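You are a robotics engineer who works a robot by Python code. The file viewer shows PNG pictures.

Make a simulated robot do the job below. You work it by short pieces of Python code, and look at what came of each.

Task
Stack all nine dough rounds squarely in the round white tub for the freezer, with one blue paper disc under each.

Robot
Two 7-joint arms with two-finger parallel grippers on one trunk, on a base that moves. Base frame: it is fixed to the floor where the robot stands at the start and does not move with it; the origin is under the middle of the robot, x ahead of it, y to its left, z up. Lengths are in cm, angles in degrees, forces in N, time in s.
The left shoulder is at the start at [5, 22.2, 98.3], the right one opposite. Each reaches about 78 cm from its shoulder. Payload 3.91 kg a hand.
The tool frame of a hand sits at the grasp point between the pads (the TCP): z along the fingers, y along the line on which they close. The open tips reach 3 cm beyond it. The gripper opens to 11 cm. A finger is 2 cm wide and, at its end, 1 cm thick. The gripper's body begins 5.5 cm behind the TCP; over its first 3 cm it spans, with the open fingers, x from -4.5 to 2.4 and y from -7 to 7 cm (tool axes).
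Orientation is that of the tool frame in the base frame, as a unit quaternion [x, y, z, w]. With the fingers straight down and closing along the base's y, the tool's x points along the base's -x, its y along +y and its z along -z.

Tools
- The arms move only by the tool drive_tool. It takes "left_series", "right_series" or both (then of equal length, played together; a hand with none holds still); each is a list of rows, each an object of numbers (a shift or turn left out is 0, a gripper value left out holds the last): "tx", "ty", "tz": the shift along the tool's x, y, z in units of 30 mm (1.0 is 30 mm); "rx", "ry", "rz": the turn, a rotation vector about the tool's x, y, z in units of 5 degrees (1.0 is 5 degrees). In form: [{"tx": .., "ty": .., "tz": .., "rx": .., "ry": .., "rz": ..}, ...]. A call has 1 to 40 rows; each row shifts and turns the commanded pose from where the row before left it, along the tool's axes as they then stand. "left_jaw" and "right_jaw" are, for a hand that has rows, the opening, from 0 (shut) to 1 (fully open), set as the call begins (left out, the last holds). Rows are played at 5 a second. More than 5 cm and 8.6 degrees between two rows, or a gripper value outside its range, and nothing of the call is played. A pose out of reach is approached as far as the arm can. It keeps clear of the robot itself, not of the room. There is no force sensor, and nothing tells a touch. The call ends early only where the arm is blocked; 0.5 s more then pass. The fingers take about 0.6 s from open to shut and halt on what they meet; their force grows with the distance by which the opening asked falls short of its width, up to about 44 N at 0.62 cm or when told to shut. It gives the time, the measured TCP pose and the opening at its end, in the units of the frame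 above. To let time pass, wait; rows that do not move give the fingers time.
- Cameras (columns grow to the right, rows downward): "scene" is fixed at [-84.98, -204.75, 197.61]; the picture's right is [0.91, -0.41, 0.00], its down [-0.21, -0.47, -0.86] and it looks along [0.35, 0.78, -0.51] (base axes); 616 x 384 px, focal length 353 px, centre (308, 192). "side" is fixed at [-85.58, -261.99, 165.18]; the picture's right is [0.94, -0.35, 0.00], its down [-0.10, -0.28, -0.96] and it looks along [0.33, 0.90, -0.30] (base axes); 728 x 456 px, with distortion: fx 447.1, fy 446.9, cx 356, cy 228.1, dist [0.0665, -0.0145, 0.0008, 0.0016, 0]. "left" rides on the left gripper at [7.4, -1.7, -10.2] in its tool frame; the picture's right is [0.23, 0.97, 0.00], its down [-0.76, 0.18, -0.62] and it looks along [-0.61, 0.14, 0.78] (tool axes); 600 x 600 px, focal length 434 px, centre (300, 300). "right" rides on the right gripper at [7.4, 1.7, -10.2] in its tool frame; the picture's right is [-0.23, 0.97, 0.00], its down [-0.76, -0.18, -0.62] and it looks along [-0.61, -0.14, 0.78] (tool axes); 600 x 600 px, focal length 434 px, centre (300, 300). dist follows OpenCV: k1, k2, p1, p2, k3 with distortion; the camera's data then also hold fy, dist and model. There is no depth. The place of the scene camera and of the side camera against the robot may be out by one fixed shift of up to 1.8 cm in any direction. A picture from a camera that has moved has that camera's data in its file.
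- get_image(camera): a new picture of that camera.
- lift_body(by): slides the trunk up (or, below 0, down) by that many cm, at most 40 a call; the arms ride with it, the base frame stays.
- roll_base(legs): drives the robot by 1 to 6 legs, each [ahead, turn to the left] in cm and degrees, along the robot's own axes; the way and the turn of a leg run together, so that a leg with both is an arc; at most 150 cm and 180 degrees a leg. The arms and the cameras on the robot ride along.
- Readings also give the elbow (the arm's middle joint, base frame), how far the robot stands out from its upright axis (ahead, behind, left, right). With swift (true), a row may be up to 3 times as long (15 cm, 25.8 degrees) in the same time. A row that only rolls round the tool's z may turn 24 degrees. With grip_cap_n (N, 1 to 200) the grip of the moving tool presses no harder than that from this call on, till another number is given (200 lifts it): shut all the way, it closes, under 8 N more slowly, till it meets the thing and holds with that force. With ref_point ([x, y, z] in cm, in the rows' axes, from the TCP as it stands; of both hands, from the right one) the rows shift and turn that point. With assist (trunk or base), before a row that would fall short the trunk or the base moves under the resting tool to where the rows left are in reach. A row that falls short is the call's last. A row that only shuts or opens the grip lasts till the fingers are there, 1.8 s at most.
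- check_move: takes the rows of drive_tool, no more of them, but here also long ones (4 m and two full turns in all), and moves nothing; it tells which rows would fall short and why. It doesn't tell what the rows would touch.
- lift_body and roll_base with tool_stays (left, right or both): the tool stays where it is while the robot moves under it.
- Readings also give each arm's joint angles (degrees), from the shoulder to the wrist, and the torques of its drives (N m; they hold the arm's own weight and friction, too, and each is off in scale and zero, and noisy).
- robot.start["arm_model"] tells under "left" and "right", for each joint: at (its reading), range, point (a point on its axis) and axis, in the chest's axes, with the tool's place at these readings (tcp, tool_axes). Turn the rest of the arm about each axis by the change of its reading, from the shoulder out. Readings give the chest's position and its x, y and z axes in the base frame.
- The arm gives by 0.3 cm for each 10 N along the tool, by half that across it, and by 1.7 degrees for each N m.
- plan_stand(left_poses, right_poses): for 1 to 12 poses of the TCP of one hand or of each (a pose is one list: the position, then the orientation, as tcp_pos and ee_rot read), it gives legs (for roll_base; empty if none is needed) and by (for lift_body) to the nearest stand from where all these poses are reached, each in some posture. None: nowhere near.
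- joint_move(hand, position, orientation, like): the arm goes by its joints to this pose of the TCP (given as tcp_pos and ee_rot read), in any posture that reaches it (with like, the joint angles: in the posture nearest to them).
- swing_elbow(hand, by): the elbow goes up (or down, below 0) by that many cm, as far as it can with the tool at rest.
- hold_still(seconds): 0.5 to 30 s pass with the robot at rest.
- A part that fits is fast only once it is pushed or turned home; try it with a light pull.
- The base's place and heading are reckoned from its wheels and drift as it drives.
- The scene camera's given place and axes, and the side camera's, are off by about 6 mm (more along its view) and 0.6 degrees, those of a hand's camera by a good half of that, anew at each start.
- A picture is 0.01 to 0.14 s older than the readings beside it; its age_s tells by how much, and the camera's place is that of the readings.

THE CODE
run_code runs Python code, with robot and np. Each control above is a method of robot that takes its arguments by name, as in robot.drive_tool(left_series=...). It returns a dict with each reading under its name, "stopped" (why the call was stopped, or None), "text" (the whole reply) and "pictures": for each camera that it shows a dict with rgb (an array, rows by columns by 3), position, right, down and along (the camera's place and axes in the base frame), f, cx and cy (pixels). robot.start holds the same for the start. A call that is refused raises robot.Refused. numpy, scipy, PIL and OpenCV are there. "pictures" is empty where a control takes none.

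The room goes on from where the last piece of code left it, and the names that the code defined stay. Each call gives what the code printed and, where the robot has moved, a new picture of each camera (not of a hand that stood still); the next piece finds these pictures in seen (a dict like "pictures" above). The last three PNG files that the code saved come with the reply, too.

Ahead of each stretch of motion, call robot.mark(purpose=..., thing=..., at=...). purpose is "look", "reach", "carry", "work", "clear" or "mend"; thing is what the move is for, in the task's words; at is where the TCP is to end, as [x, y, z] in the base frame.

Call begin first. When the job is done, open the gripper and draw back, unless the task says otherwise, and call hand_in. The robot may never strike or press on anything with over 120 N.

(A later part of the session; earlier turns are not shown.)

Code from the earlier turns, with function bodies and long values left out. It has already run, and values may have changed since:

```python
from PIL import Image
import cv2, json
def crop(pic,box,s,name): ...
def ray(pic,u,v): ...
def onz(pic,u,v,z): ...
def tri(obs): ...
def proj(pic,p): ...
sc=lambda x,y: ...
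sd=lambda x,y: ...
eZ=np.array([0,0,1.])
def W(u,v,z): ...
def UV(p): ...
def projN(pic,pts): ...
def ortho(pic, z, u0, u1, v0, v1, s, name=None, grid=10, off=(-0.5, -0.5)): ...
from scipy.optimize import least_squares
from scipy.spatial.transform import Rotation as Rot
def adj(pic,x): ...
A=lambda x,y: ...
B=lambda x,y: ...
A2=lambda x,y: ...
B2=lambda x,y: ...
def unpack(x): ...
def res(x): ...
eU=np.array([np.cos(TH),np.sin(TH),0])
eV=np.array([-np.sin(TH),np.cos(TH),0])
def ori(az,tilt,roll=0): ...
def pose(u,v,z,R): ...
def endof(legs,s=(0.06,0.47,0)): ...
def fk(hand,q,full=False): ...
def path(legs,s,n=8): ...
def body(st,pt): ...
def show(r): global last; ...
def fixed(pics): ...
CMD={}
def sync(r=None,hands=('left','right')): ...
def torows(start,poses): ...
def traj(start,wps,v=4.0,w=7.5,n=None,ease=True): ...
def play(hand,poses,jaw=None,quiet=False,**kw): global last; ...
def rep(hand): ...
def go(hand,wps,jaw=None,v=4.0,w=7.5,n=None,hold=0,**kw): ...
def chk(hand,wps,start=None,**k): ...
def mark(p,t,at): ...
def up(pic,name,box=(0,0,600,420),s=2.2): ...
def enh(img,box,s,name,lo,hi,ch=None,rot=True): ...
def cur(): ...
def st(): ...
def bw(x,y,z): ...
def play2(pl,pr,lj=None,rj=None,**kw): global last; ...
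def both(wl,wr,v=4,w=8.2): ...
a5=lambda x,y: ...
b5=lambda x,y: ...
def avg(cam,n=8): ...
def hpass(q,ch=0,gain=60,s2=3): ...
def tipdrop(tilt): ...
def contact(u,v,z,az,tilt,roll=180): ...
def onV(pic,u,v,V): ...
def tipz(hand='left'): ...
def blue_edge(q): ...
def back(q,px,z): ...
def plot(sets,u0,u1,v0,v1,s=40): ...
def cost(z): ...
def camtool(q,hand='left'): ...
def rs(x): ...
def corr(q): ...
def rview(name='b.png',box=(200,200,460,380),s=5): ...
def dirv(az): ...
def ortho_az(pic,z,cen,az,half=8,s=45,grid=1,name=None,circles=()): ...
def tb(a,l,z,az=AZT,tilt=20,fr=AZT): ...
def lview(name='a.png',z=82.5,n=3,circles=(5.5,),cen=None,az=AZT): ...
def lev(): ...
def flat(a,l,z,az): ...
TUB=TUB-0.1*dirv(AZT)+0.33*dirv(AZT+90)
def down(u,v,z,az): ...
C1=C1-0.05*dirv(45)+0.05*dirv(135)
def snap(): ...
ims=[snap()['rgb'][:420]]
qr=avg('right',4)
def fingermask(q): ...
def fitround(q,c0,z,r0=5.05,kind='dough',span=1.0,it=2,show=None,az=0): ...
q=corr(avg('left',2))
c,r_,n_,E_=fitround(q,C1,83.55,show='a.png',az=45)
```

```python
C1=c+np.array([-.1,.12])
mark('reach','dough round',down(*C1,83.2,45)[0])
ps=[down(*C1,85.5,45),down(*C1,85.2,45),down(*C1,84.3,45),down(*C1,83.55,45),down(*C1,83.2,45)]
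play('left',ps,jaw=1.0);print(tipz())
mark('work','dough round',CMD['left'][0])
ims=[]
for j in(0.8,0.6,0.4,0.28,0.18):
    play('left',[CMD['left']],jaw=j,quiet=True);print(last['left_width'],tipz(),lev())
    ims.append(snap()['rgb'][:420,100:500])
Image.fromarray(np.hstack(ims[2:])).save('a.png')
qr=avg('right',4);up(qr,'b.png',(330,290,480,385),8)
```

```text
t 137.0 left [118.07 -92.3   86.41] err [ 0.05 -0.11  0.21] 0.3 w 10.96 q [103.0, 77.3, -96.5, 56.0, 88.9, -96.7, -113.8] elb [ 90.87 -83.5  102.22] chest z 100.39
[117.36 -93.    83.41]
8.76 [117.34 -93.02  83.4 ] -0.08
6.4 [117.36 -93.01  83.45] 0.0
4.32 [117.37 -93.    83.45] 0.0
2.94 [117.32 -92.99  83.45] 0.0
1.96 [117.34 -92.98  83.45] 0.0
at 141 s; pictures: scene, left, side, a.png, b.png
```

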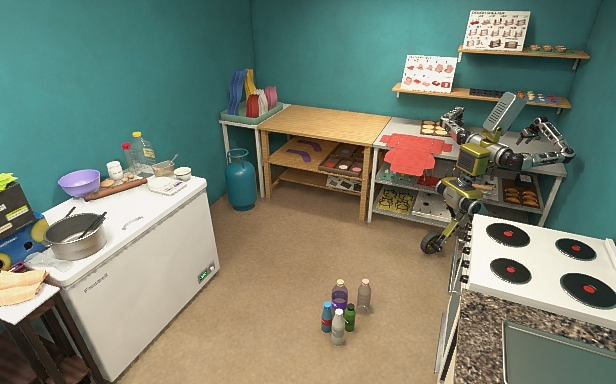

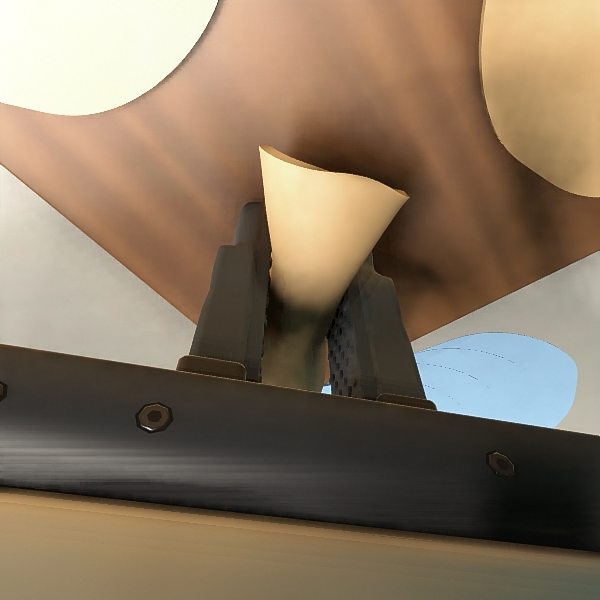

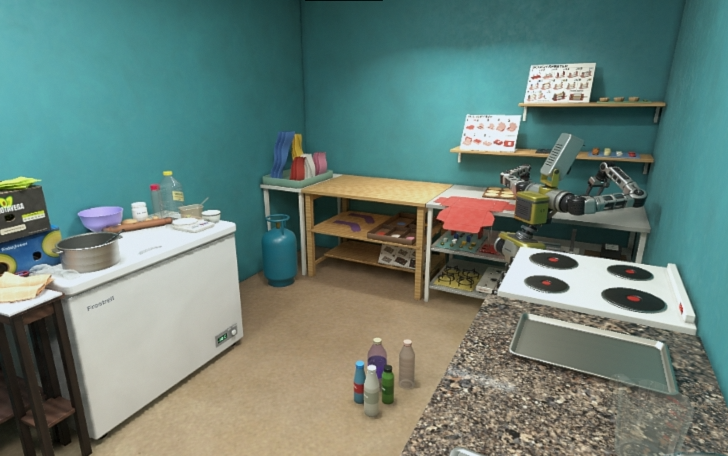

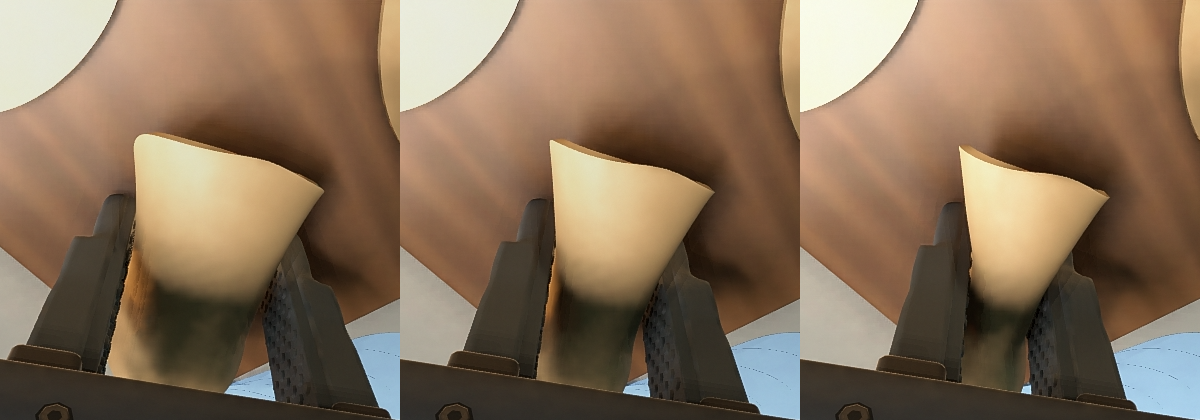

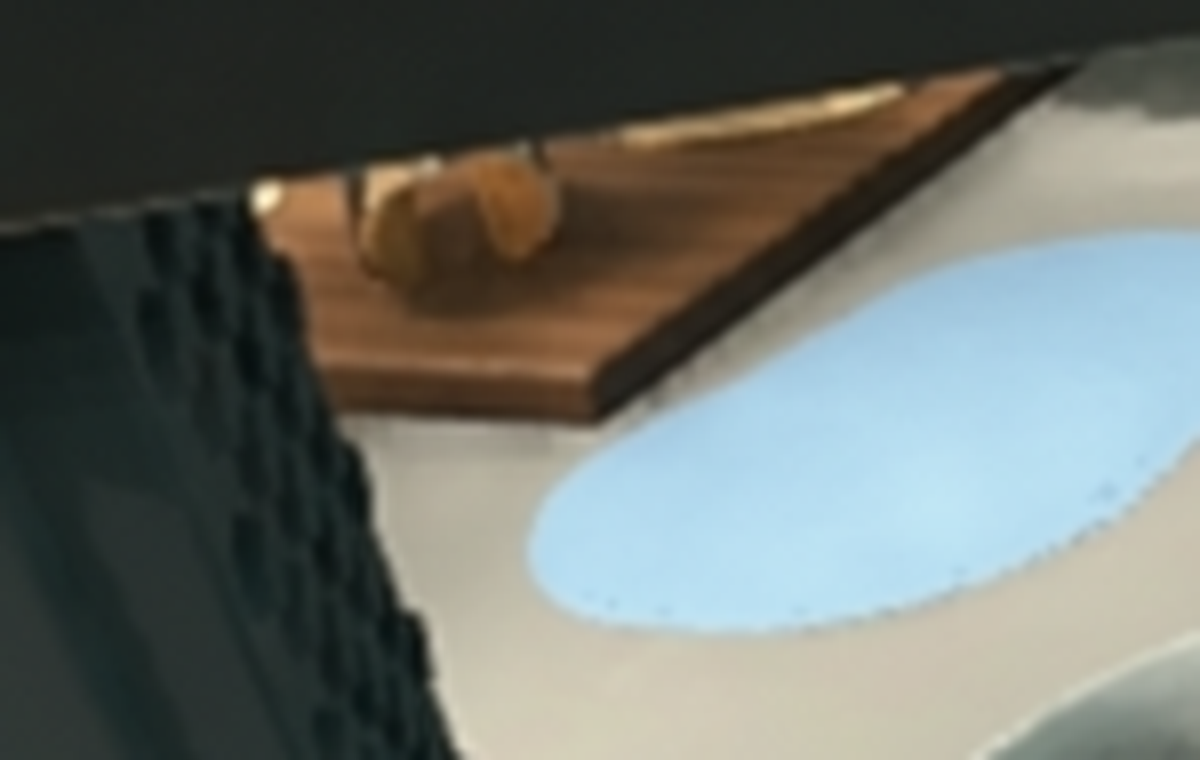

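```python
mark('carry','dough round',down(C1[0],C1[1],86,45)[0])
a=snap()['rgb'][:420]
go('left',[down(C1[0]-.2,C1[1]-.2,85.2,45)],v=0.7)
Image.fromarray(np.hstack([a,snap()['rgb'][:420]])).save('a.png')
qr=avg('right',2);up(qr,'b.png',(330,290,480,385),8)
```

```text
t 142.2 left [118.   -92.47  88.38] err [ 0.18 -0.08  0.18] 0.0 w 1.96 q [104.9, 76.8, -94.8, 55.8, 87.3, -99.8, -113.4] elb [ 90.77 -84.09 102.27] chest z 100.38
at 142 s; pictures: scene, left, side, a.png, b.png
```

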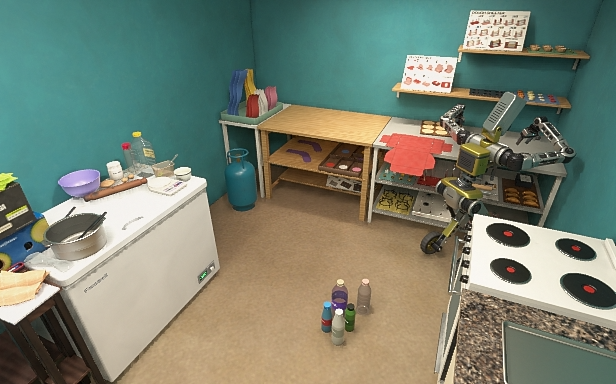

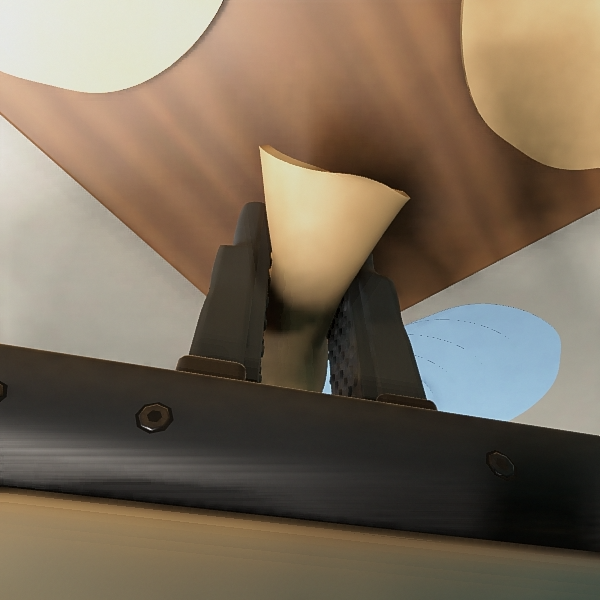

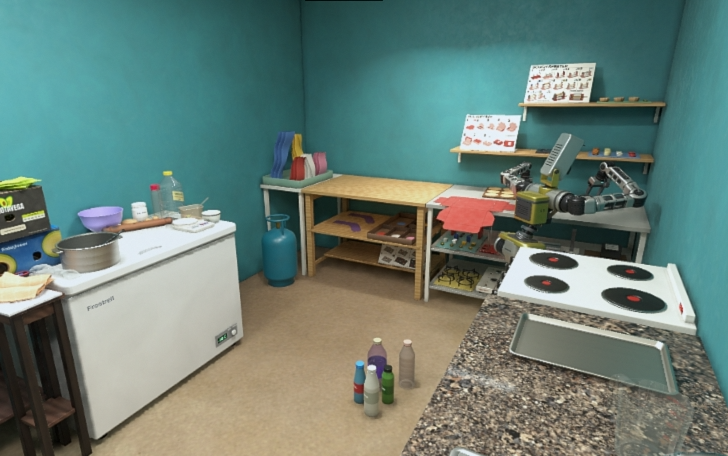

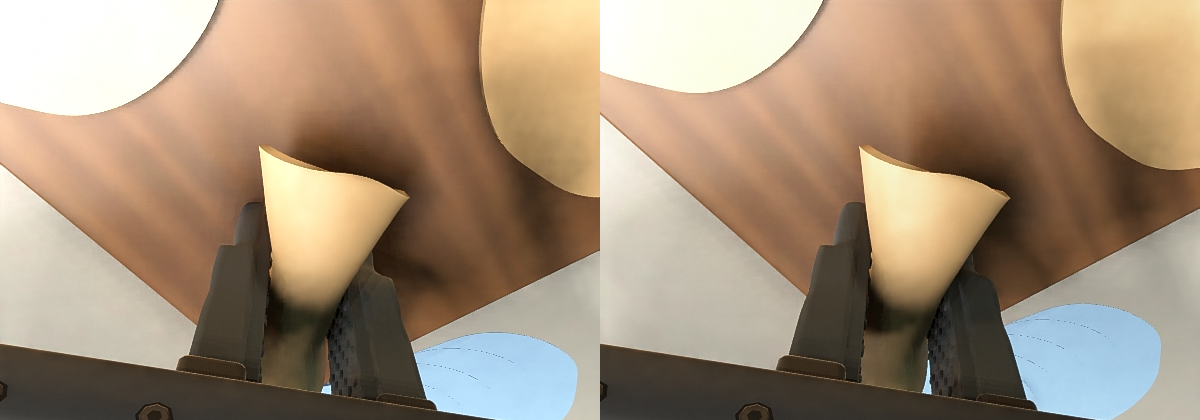

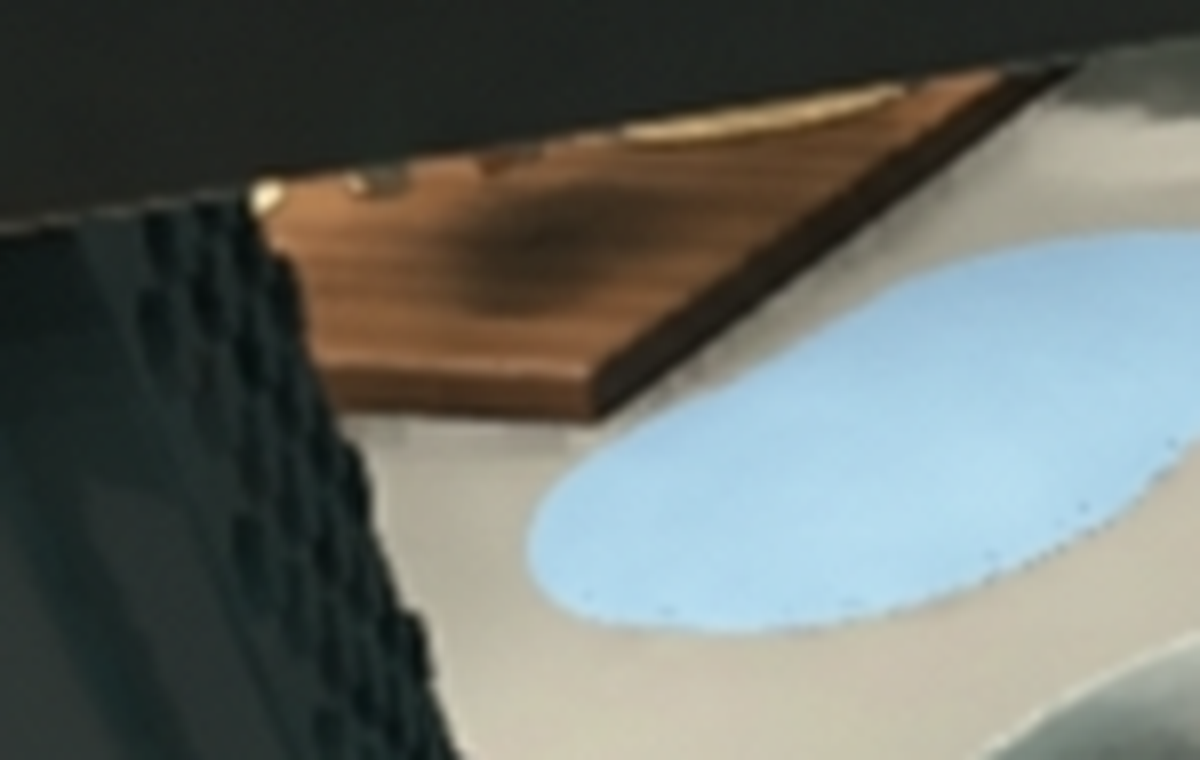

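```python
AZP=30
T=TUB+np.array([-.1,.12])
mark('carry','dough round',down(*T,83.6,AZP)[0])
go('left',[down(115,-97,87.5,43),down(101,-121,88,32),down(*T,87,AZP),down(*T,83.6,AZP)],v=3,w=6);print(tipz())
a=snap()['rgb'][:420];qr=avg('right',2);up(qr,'c.png',(215,220,375,320),6)
mark('clear','dough round',down(*T,88,AZP)[0])
play('left',[CMD['left']]*2,jaw=0.75)
Image.fromarray(np.hstack([a,snap()['rgb'][:420]])).save('a.png')
qr=avg('right',2);up(qr,'b.png',(215,220,375,320),8)
```

```text
t 145.9 left [  97.8  -126.02   86.6 ] err [ 0.11 -0.28  0.  ] 0.2 w 1.96 q [100.3, 49.4, -94.5, 94.4, 97.0, -92.9, -62.2] elb [ 94.92 -97.47 103.96] chest z 100.48
[  96.94 -126.53   83.6 ]
t 146.8 left [  97.81 -126.05   86.59] err [ 0.11 -0.3  -0.01] 0.2 w 8.21 q [100.3, 49.4, -94.5, 94.4, 97.0, -92.8, -62.2] elb [ 94.92 -97.47 103.96] chest z 100.48
at 147 s; pictures: scene, left, side, c.png, a.png, b.png
```

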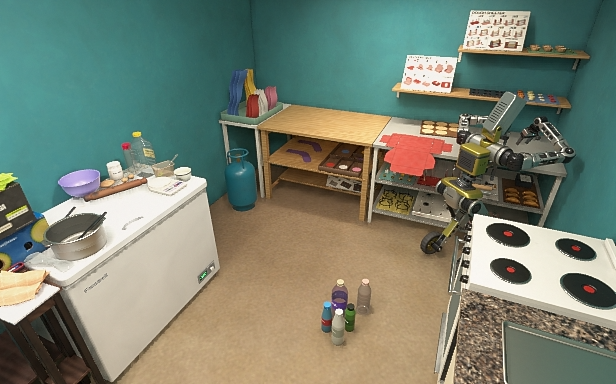

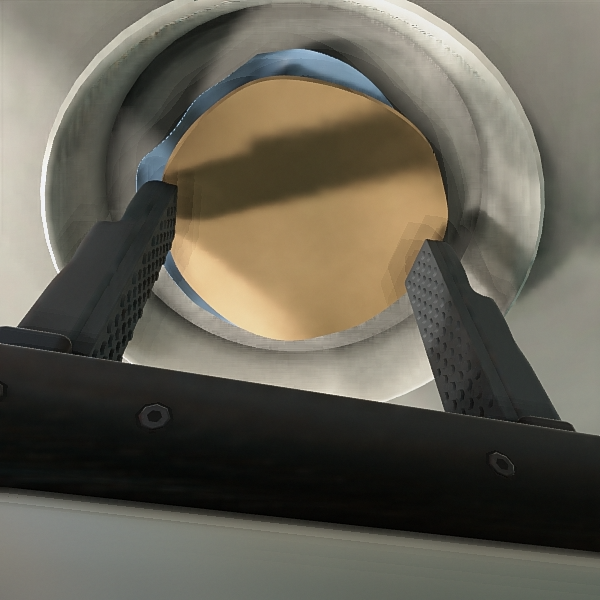

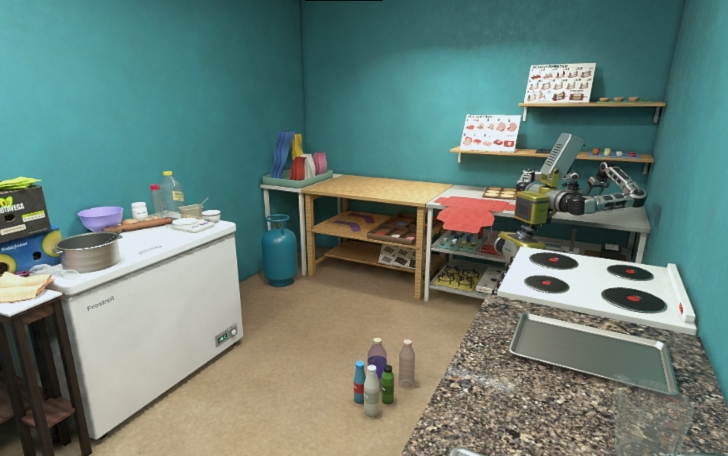

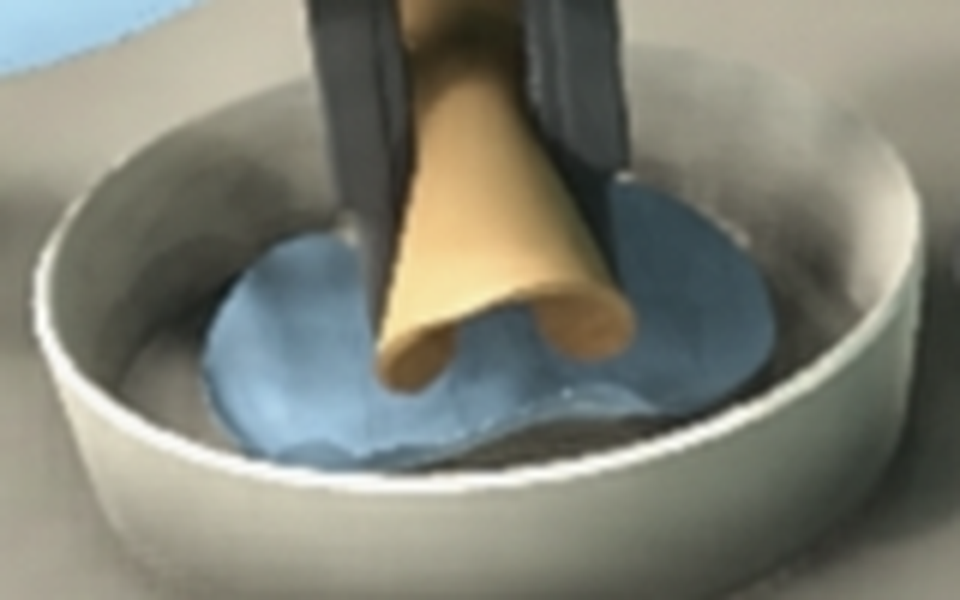

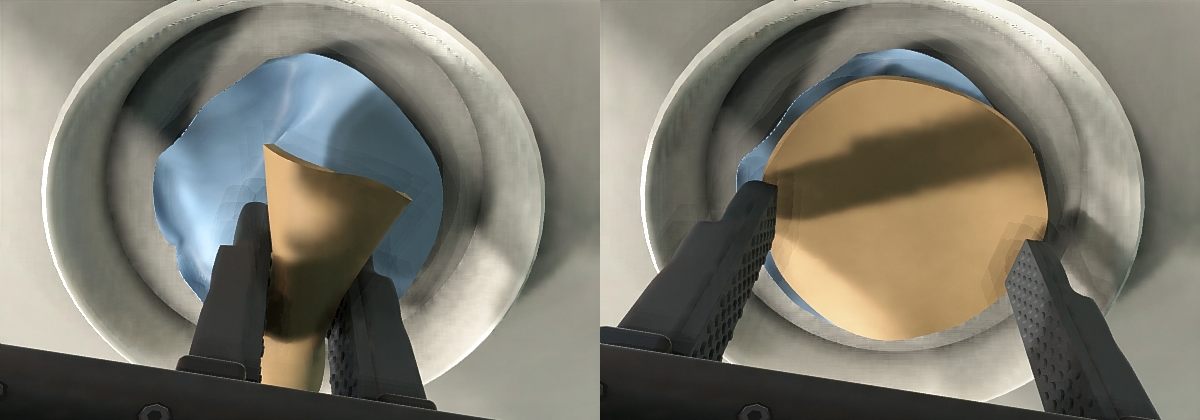

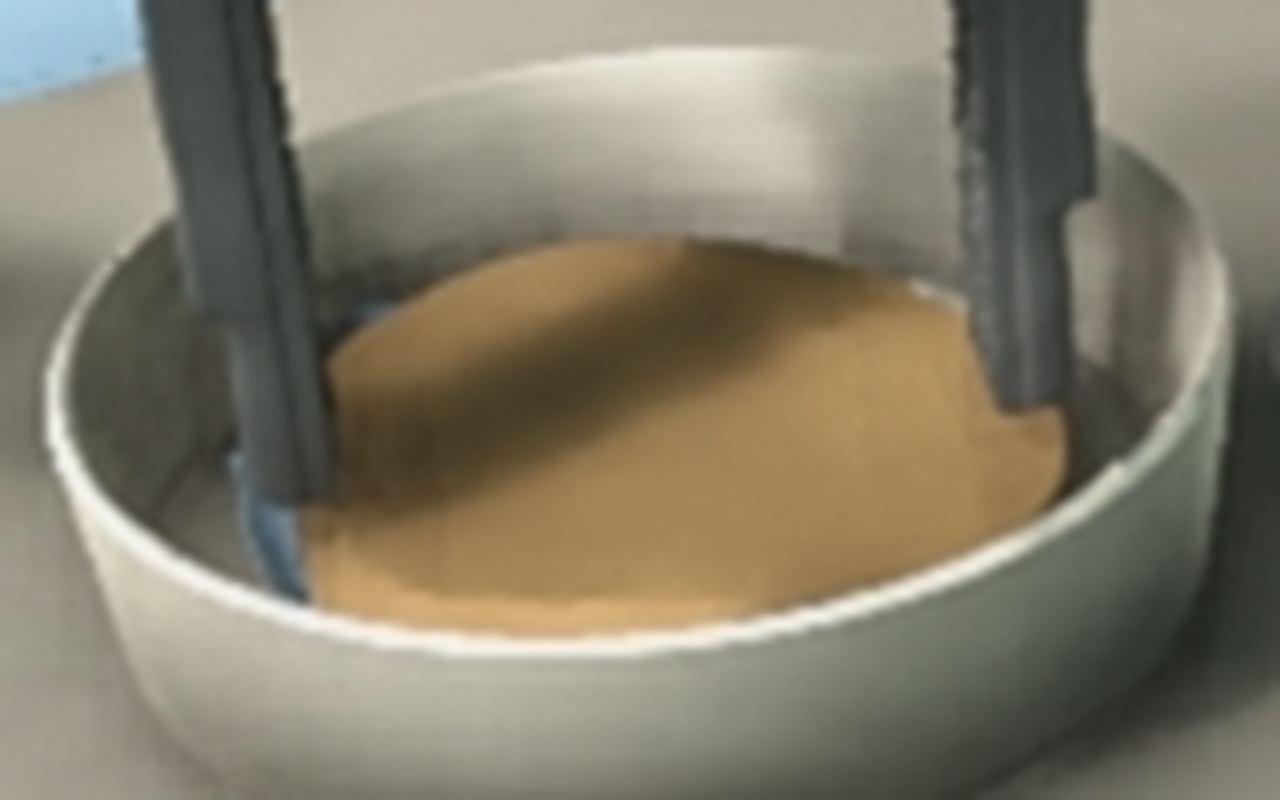

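```python
import inspect
show(last)
q=lview('a.png',82.7)
up(avg('right',2),'b.png',(100,180,500,420),3)
Image.fromarray(robot.get_image(camera='scene')['pictures']['scene']['rgb']).resize((1232,768),Image.LANCZOS).save('c.png')
```

```text
t 146.8 stopped None base [  46.51 -111.78] -43.1 chest [  46.29 -111.87  100.48]
left [  97.81 -126.05   86.59] w 8.21 q [100.3, 49.4, -94.5, 94.4, 97.0, -92.8, -62.2] elb [ 94.92 -97.47 103.96] tq [8.66, -0.95, 6.11, -0.26, 0.07, -0.08, -0.03]
right [  73.61 -138.37  100.92] w 6.66 q [97.9, 26.8, -64.2, 105.4, 104.3, -91.0, 3.6] elb [  46.72 -158.72  105.17] tq [11.2, -0.89, 5.63, -1.46, -0.01, 0.42, -0.01]
at 147 s; pictures: a.png, b.png, c.png
```

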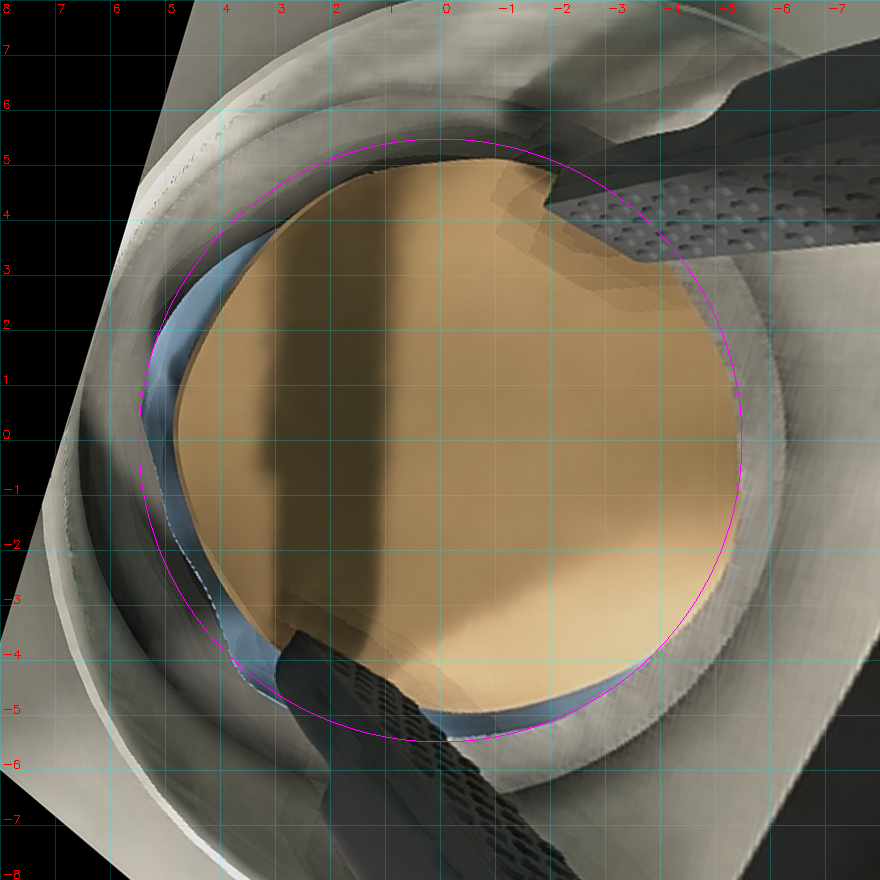

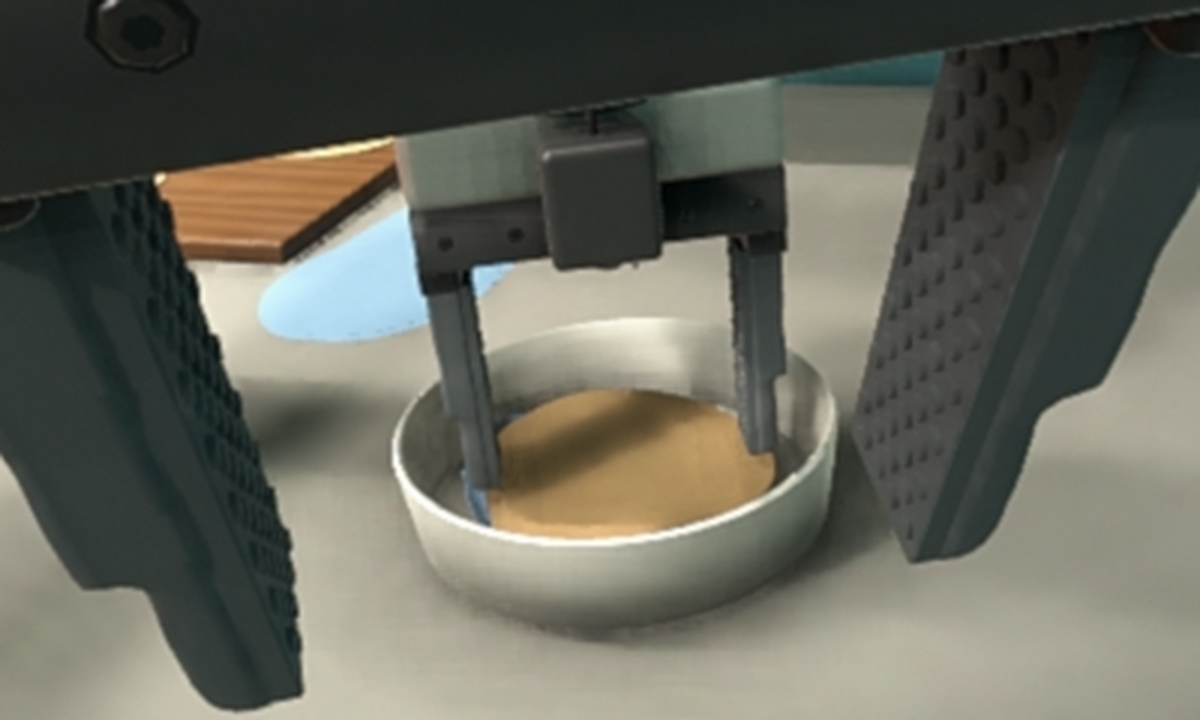

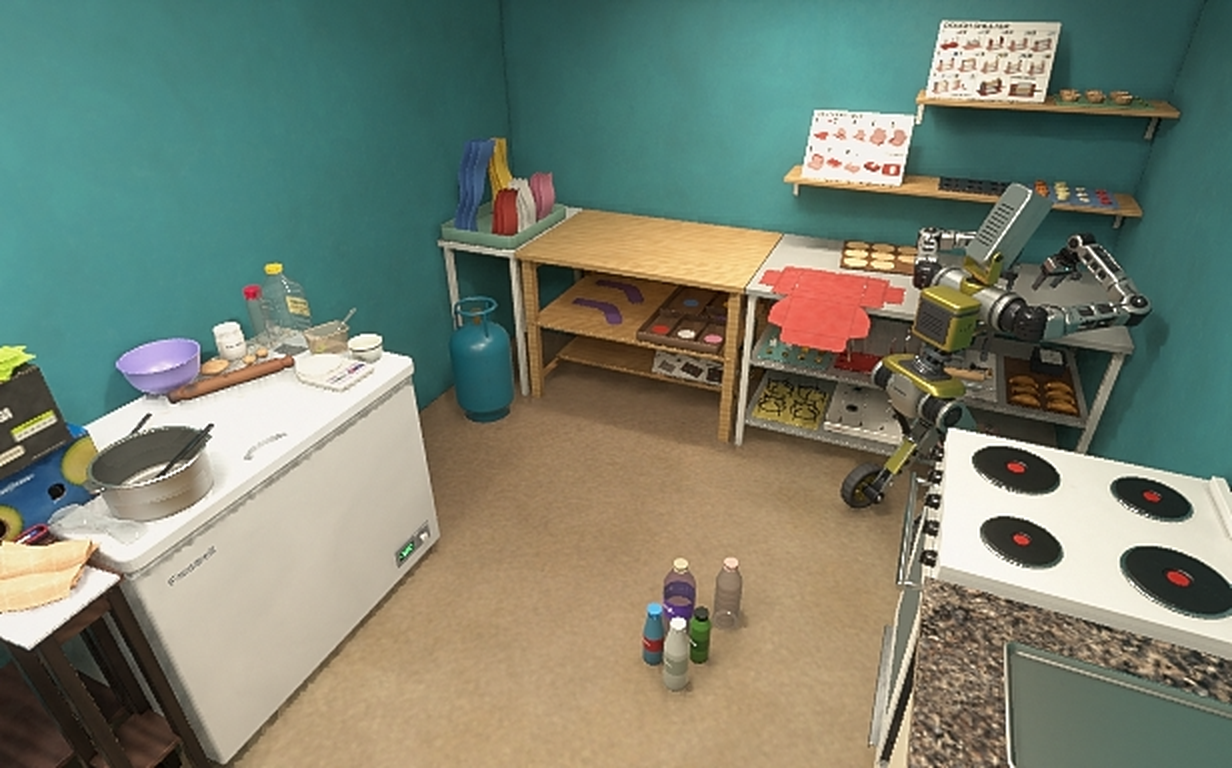

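```python
print({k:v for k,v in last.items() if k not in('text','pictures') and not k.startswith(('left','right'))})
p=down(98.2,-124.8,87.5,25)
mark('clear','dough round',p[0])
go('left',[down(97.7,-125.74,85.5,30),p],jaw=0.75,v=3)
q=corr(avg('left',4))
c,r_,n,E=fitround(q,TUB,82.8,show='a.png',az=0);print(c,r_,n,c-np.array(TUB))
up(avg('right',2),'b.png',(215,220,375,320),8)
```

```text
{'stopped': None, 'time_s': 146.8, 'trunk travel left (down, up)': [-24.5, 23.7], 'robot x, y, heading': [109.36, -51.95, -1.1], 'stands out': [53.4, 29.3, 50.0, 40.7], 'chest position': [109.26, -52.16, 100.48], 'chest axes': [[0.9999, -0.0169, 0.0], [0.0169, 0.9999, 0.0], [0.0, 0.0, 1.0]]}
t 147.7 left [  98.1  -124.95   90.58] err [-0.1  -0.15  0.08] 0.2 w 8.21 q [103.7, 50.7, -91.7, 93.7, 99.3, -98.2, -68.4] elb [ 94.51 -96.44 105.37] chest z 100.48
[  97.63 -126.23] 5.048737532062068 66 [-0.17 -0.37]
at 148 s; pictures: scene, left, side, a.png, b.png
```

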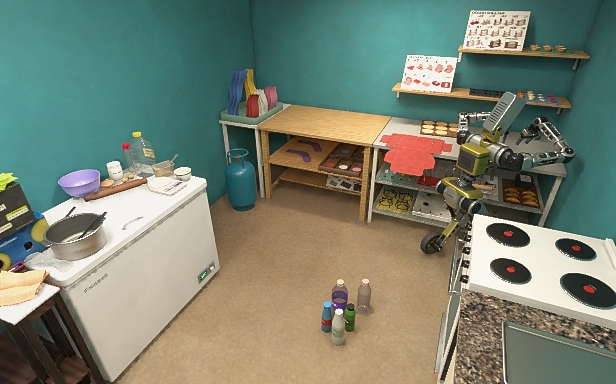

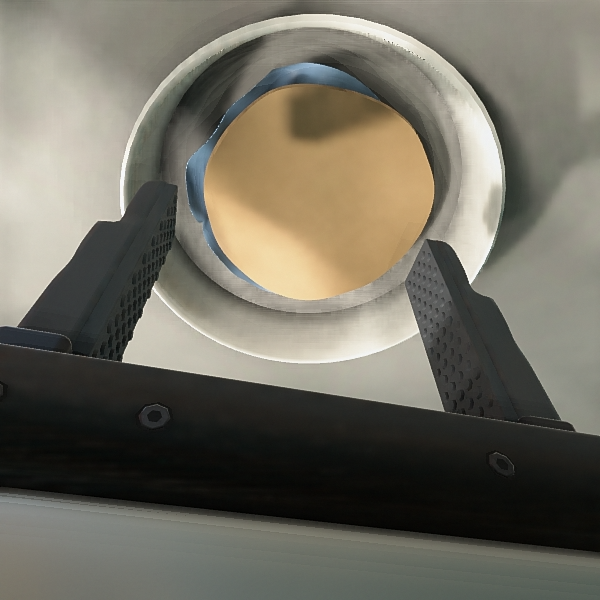

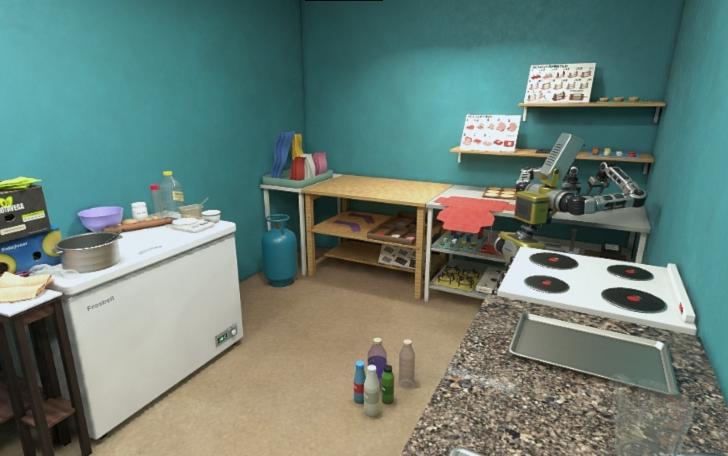

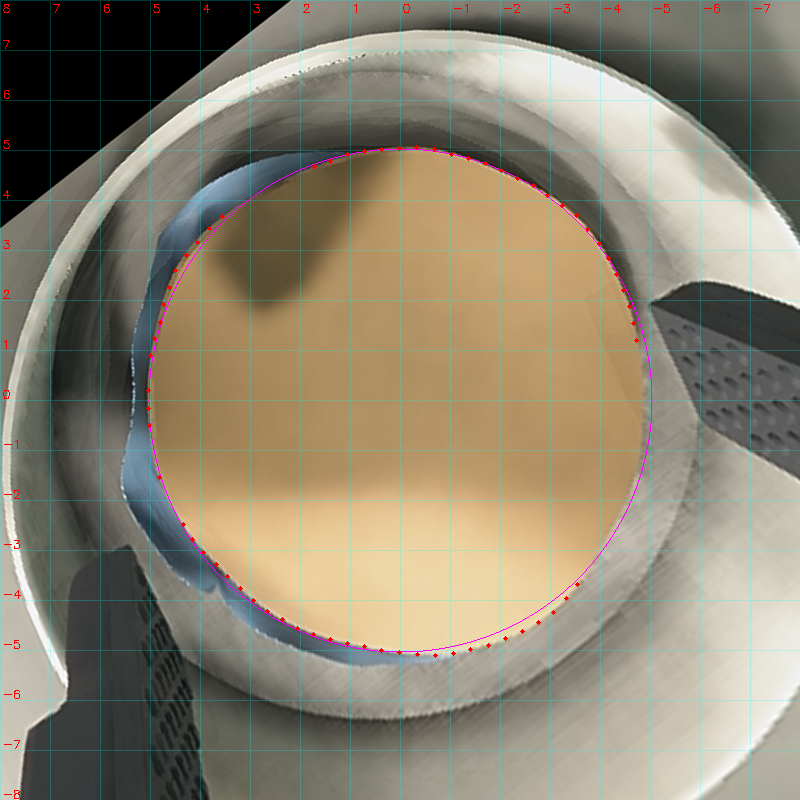

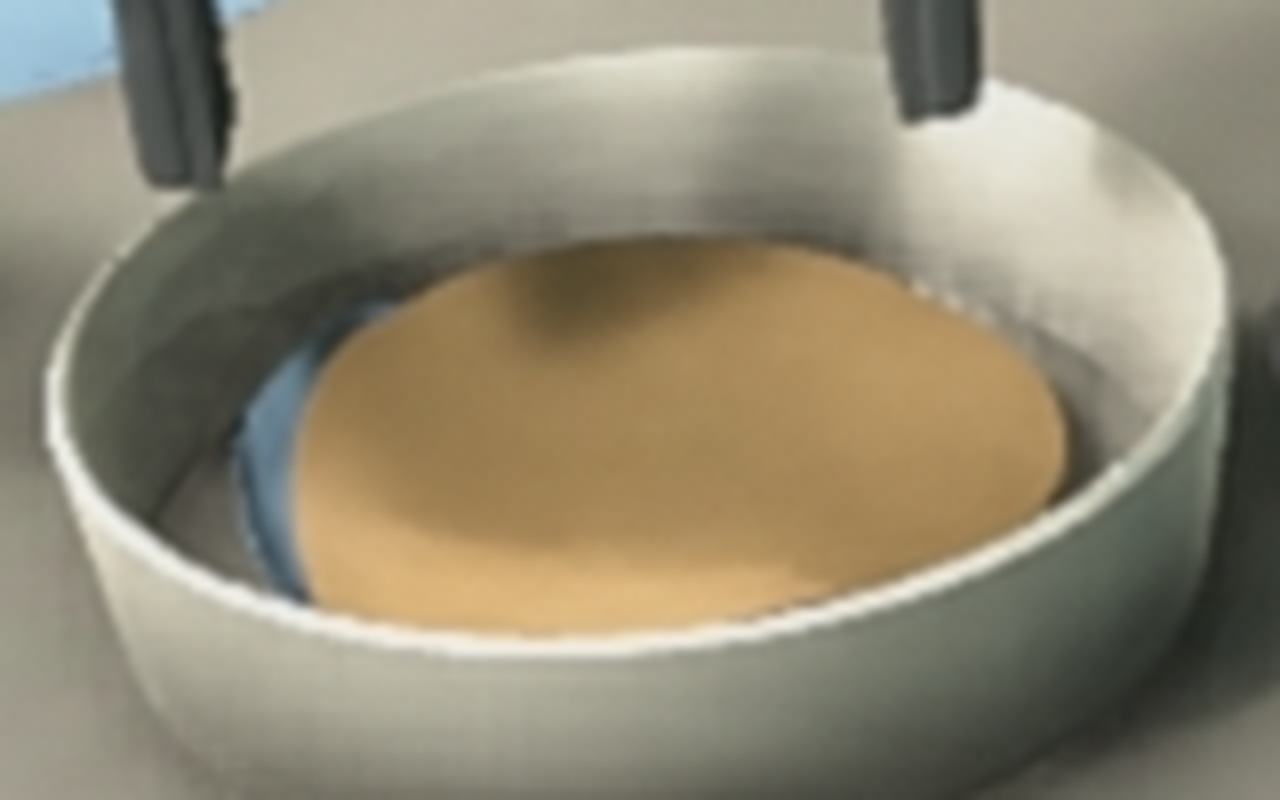

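```python
p=contact(106.0,-105.3,84.3,0,20)
mark('reach','blue paper disc',contact(106.4,-105.3,81.9,0,20)[0])
go('left',[contact(102,-115,88.5,12,10),p],jaw=0.12,v=4)
q=corr(avg('left',12));qf=q
ortho(q,82.15,100,122,-116,-95,42,'a.png',grid=2)
ortho(hpass(q),82.15,100,122,-116,-95,42,'b.png',grid=0)
c,r_,n,E=fitround(q,(111.4,-105.3),82.1,5.5,'blue');print(c,r_,n,tipz())
```

```text
t 149.5 left [ 106.05 -105.35   87.48] err [ 0.13 -0.05  0.02] 0.3 w 1.38 q [103.9, 87.6, -94.3, 113.7, 75.9, -91.0, -112.4] elb [ 87.57 -79.52 100.91] chest z 100.35
[ 111.71 -106.22] 5.748979083638774 40 [ 106.13 -105.35   84.32]
at 149 s; pictures: scene, left, side, a.png, b.png
```

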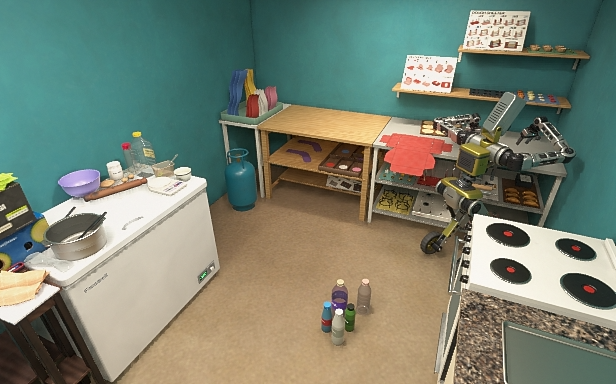

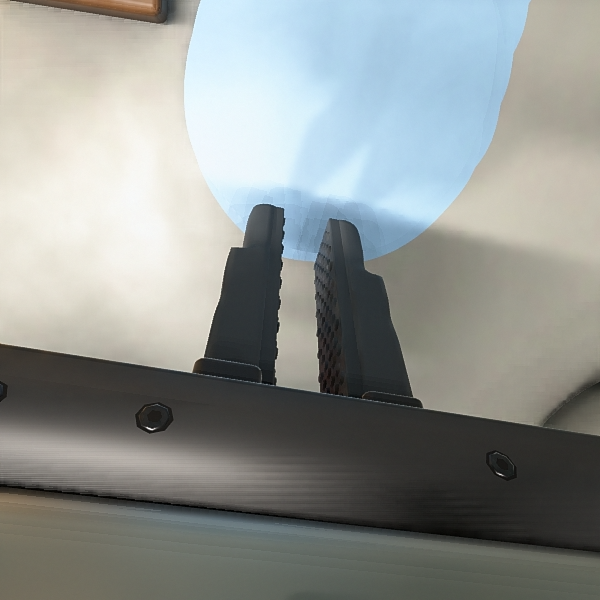

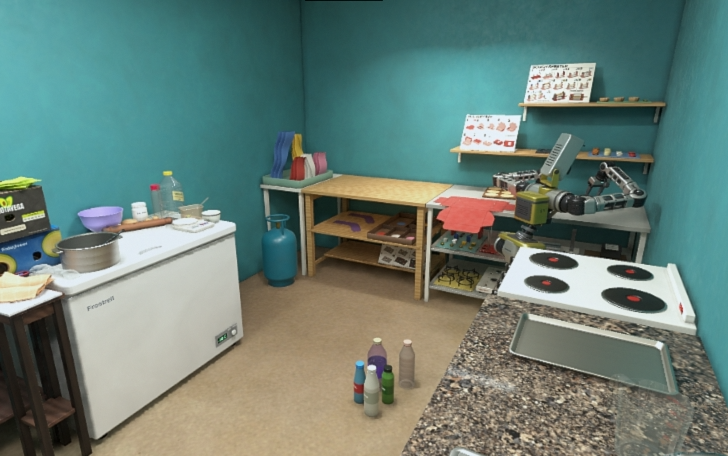

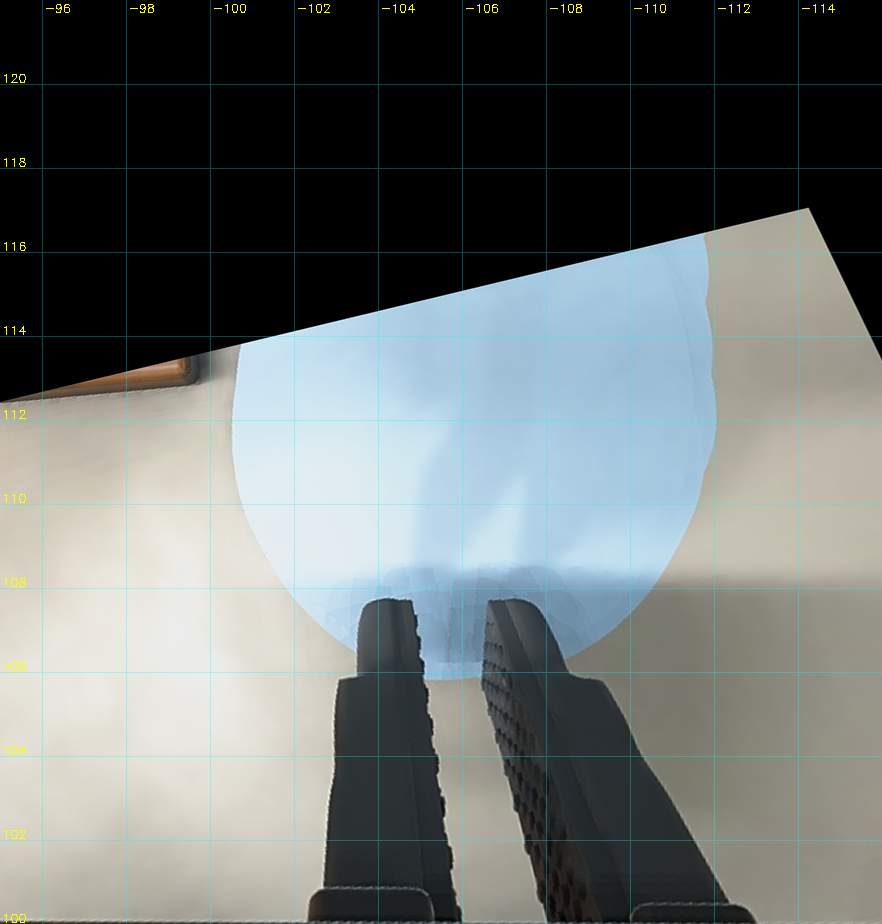

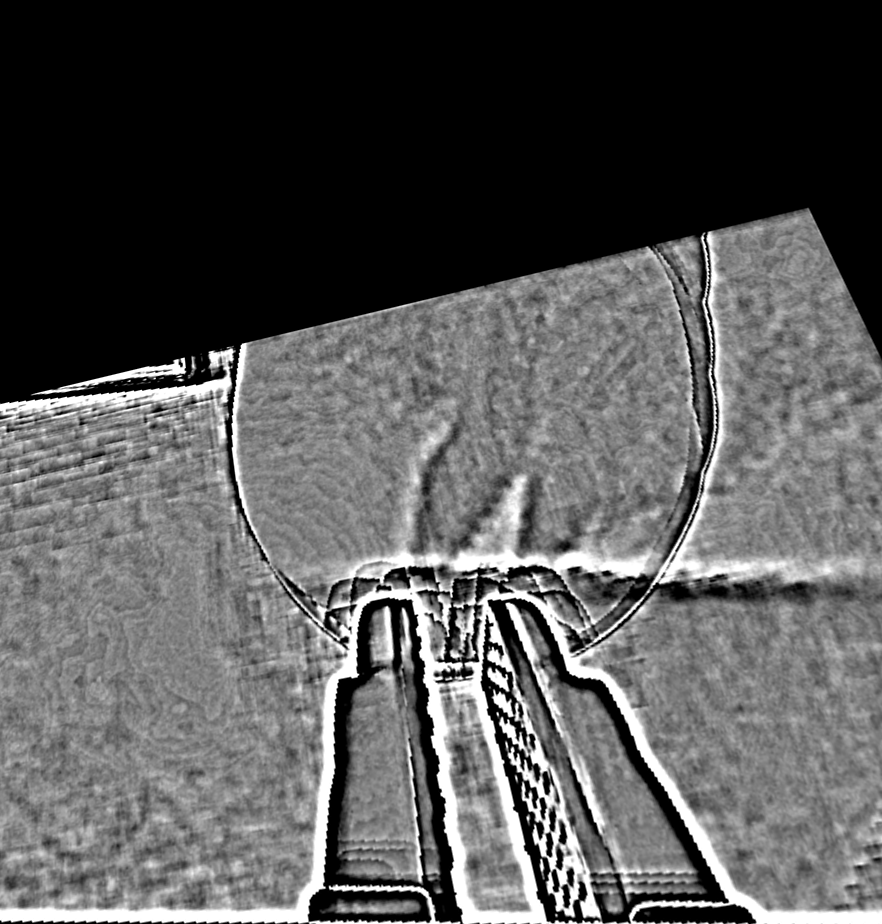

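```python
c=np.array([111.4,-106.1]);az=-12
k=c-4.97*dirv(az)+np.array([-0.1,0.08])
e=k+np.array([-7.2,0.3])
mark('reach','blue paper disc',contact(*k,81.85,az,20)[0])
go('left',[contact(*k,82.8,az,20),contact(*k,81.85,az,20)],v=1.5,hold=1)
print(tipz())
mark('work','blue paper disc',contact(*e,81.85,az,20)[0])
go('left',[contact(*e,81.85,az,20)],v=1.3)
print(tipz())
q=corr(avg('left',6))
ortho(q,82.15,94,116,-116,-95,42,'a.png',grid=2)
up(avg('right',3),'b.png',(280,230,500,360),6)
```

```text
t 150.5 left [ 106.4  -104.98   85.3 ] err [ 0.05 -0.01  0.29] 0.2 w 1.38 q [101.0, 90.6, -95.4, 113.7, 76.0, -83.5, -125.9] elb [ 86.48 -78.08 100.31] chest z 100.35
[ 106.48 -105.     82.14]
t 152.3 left [  99.27 -104.6    85.21] err [0.11 0.07 0.2 ] 0.3 w 1.38 q [100.3, 97.4, -93.2, 130.6, 75.5, -87.3, -116.3] elb [ 84.17 -75.81  99.88] chest z 100.35
[  99.36 -104.62   82.05]
at 152 s; pictures: scene, left, side, a.png, b.png
```

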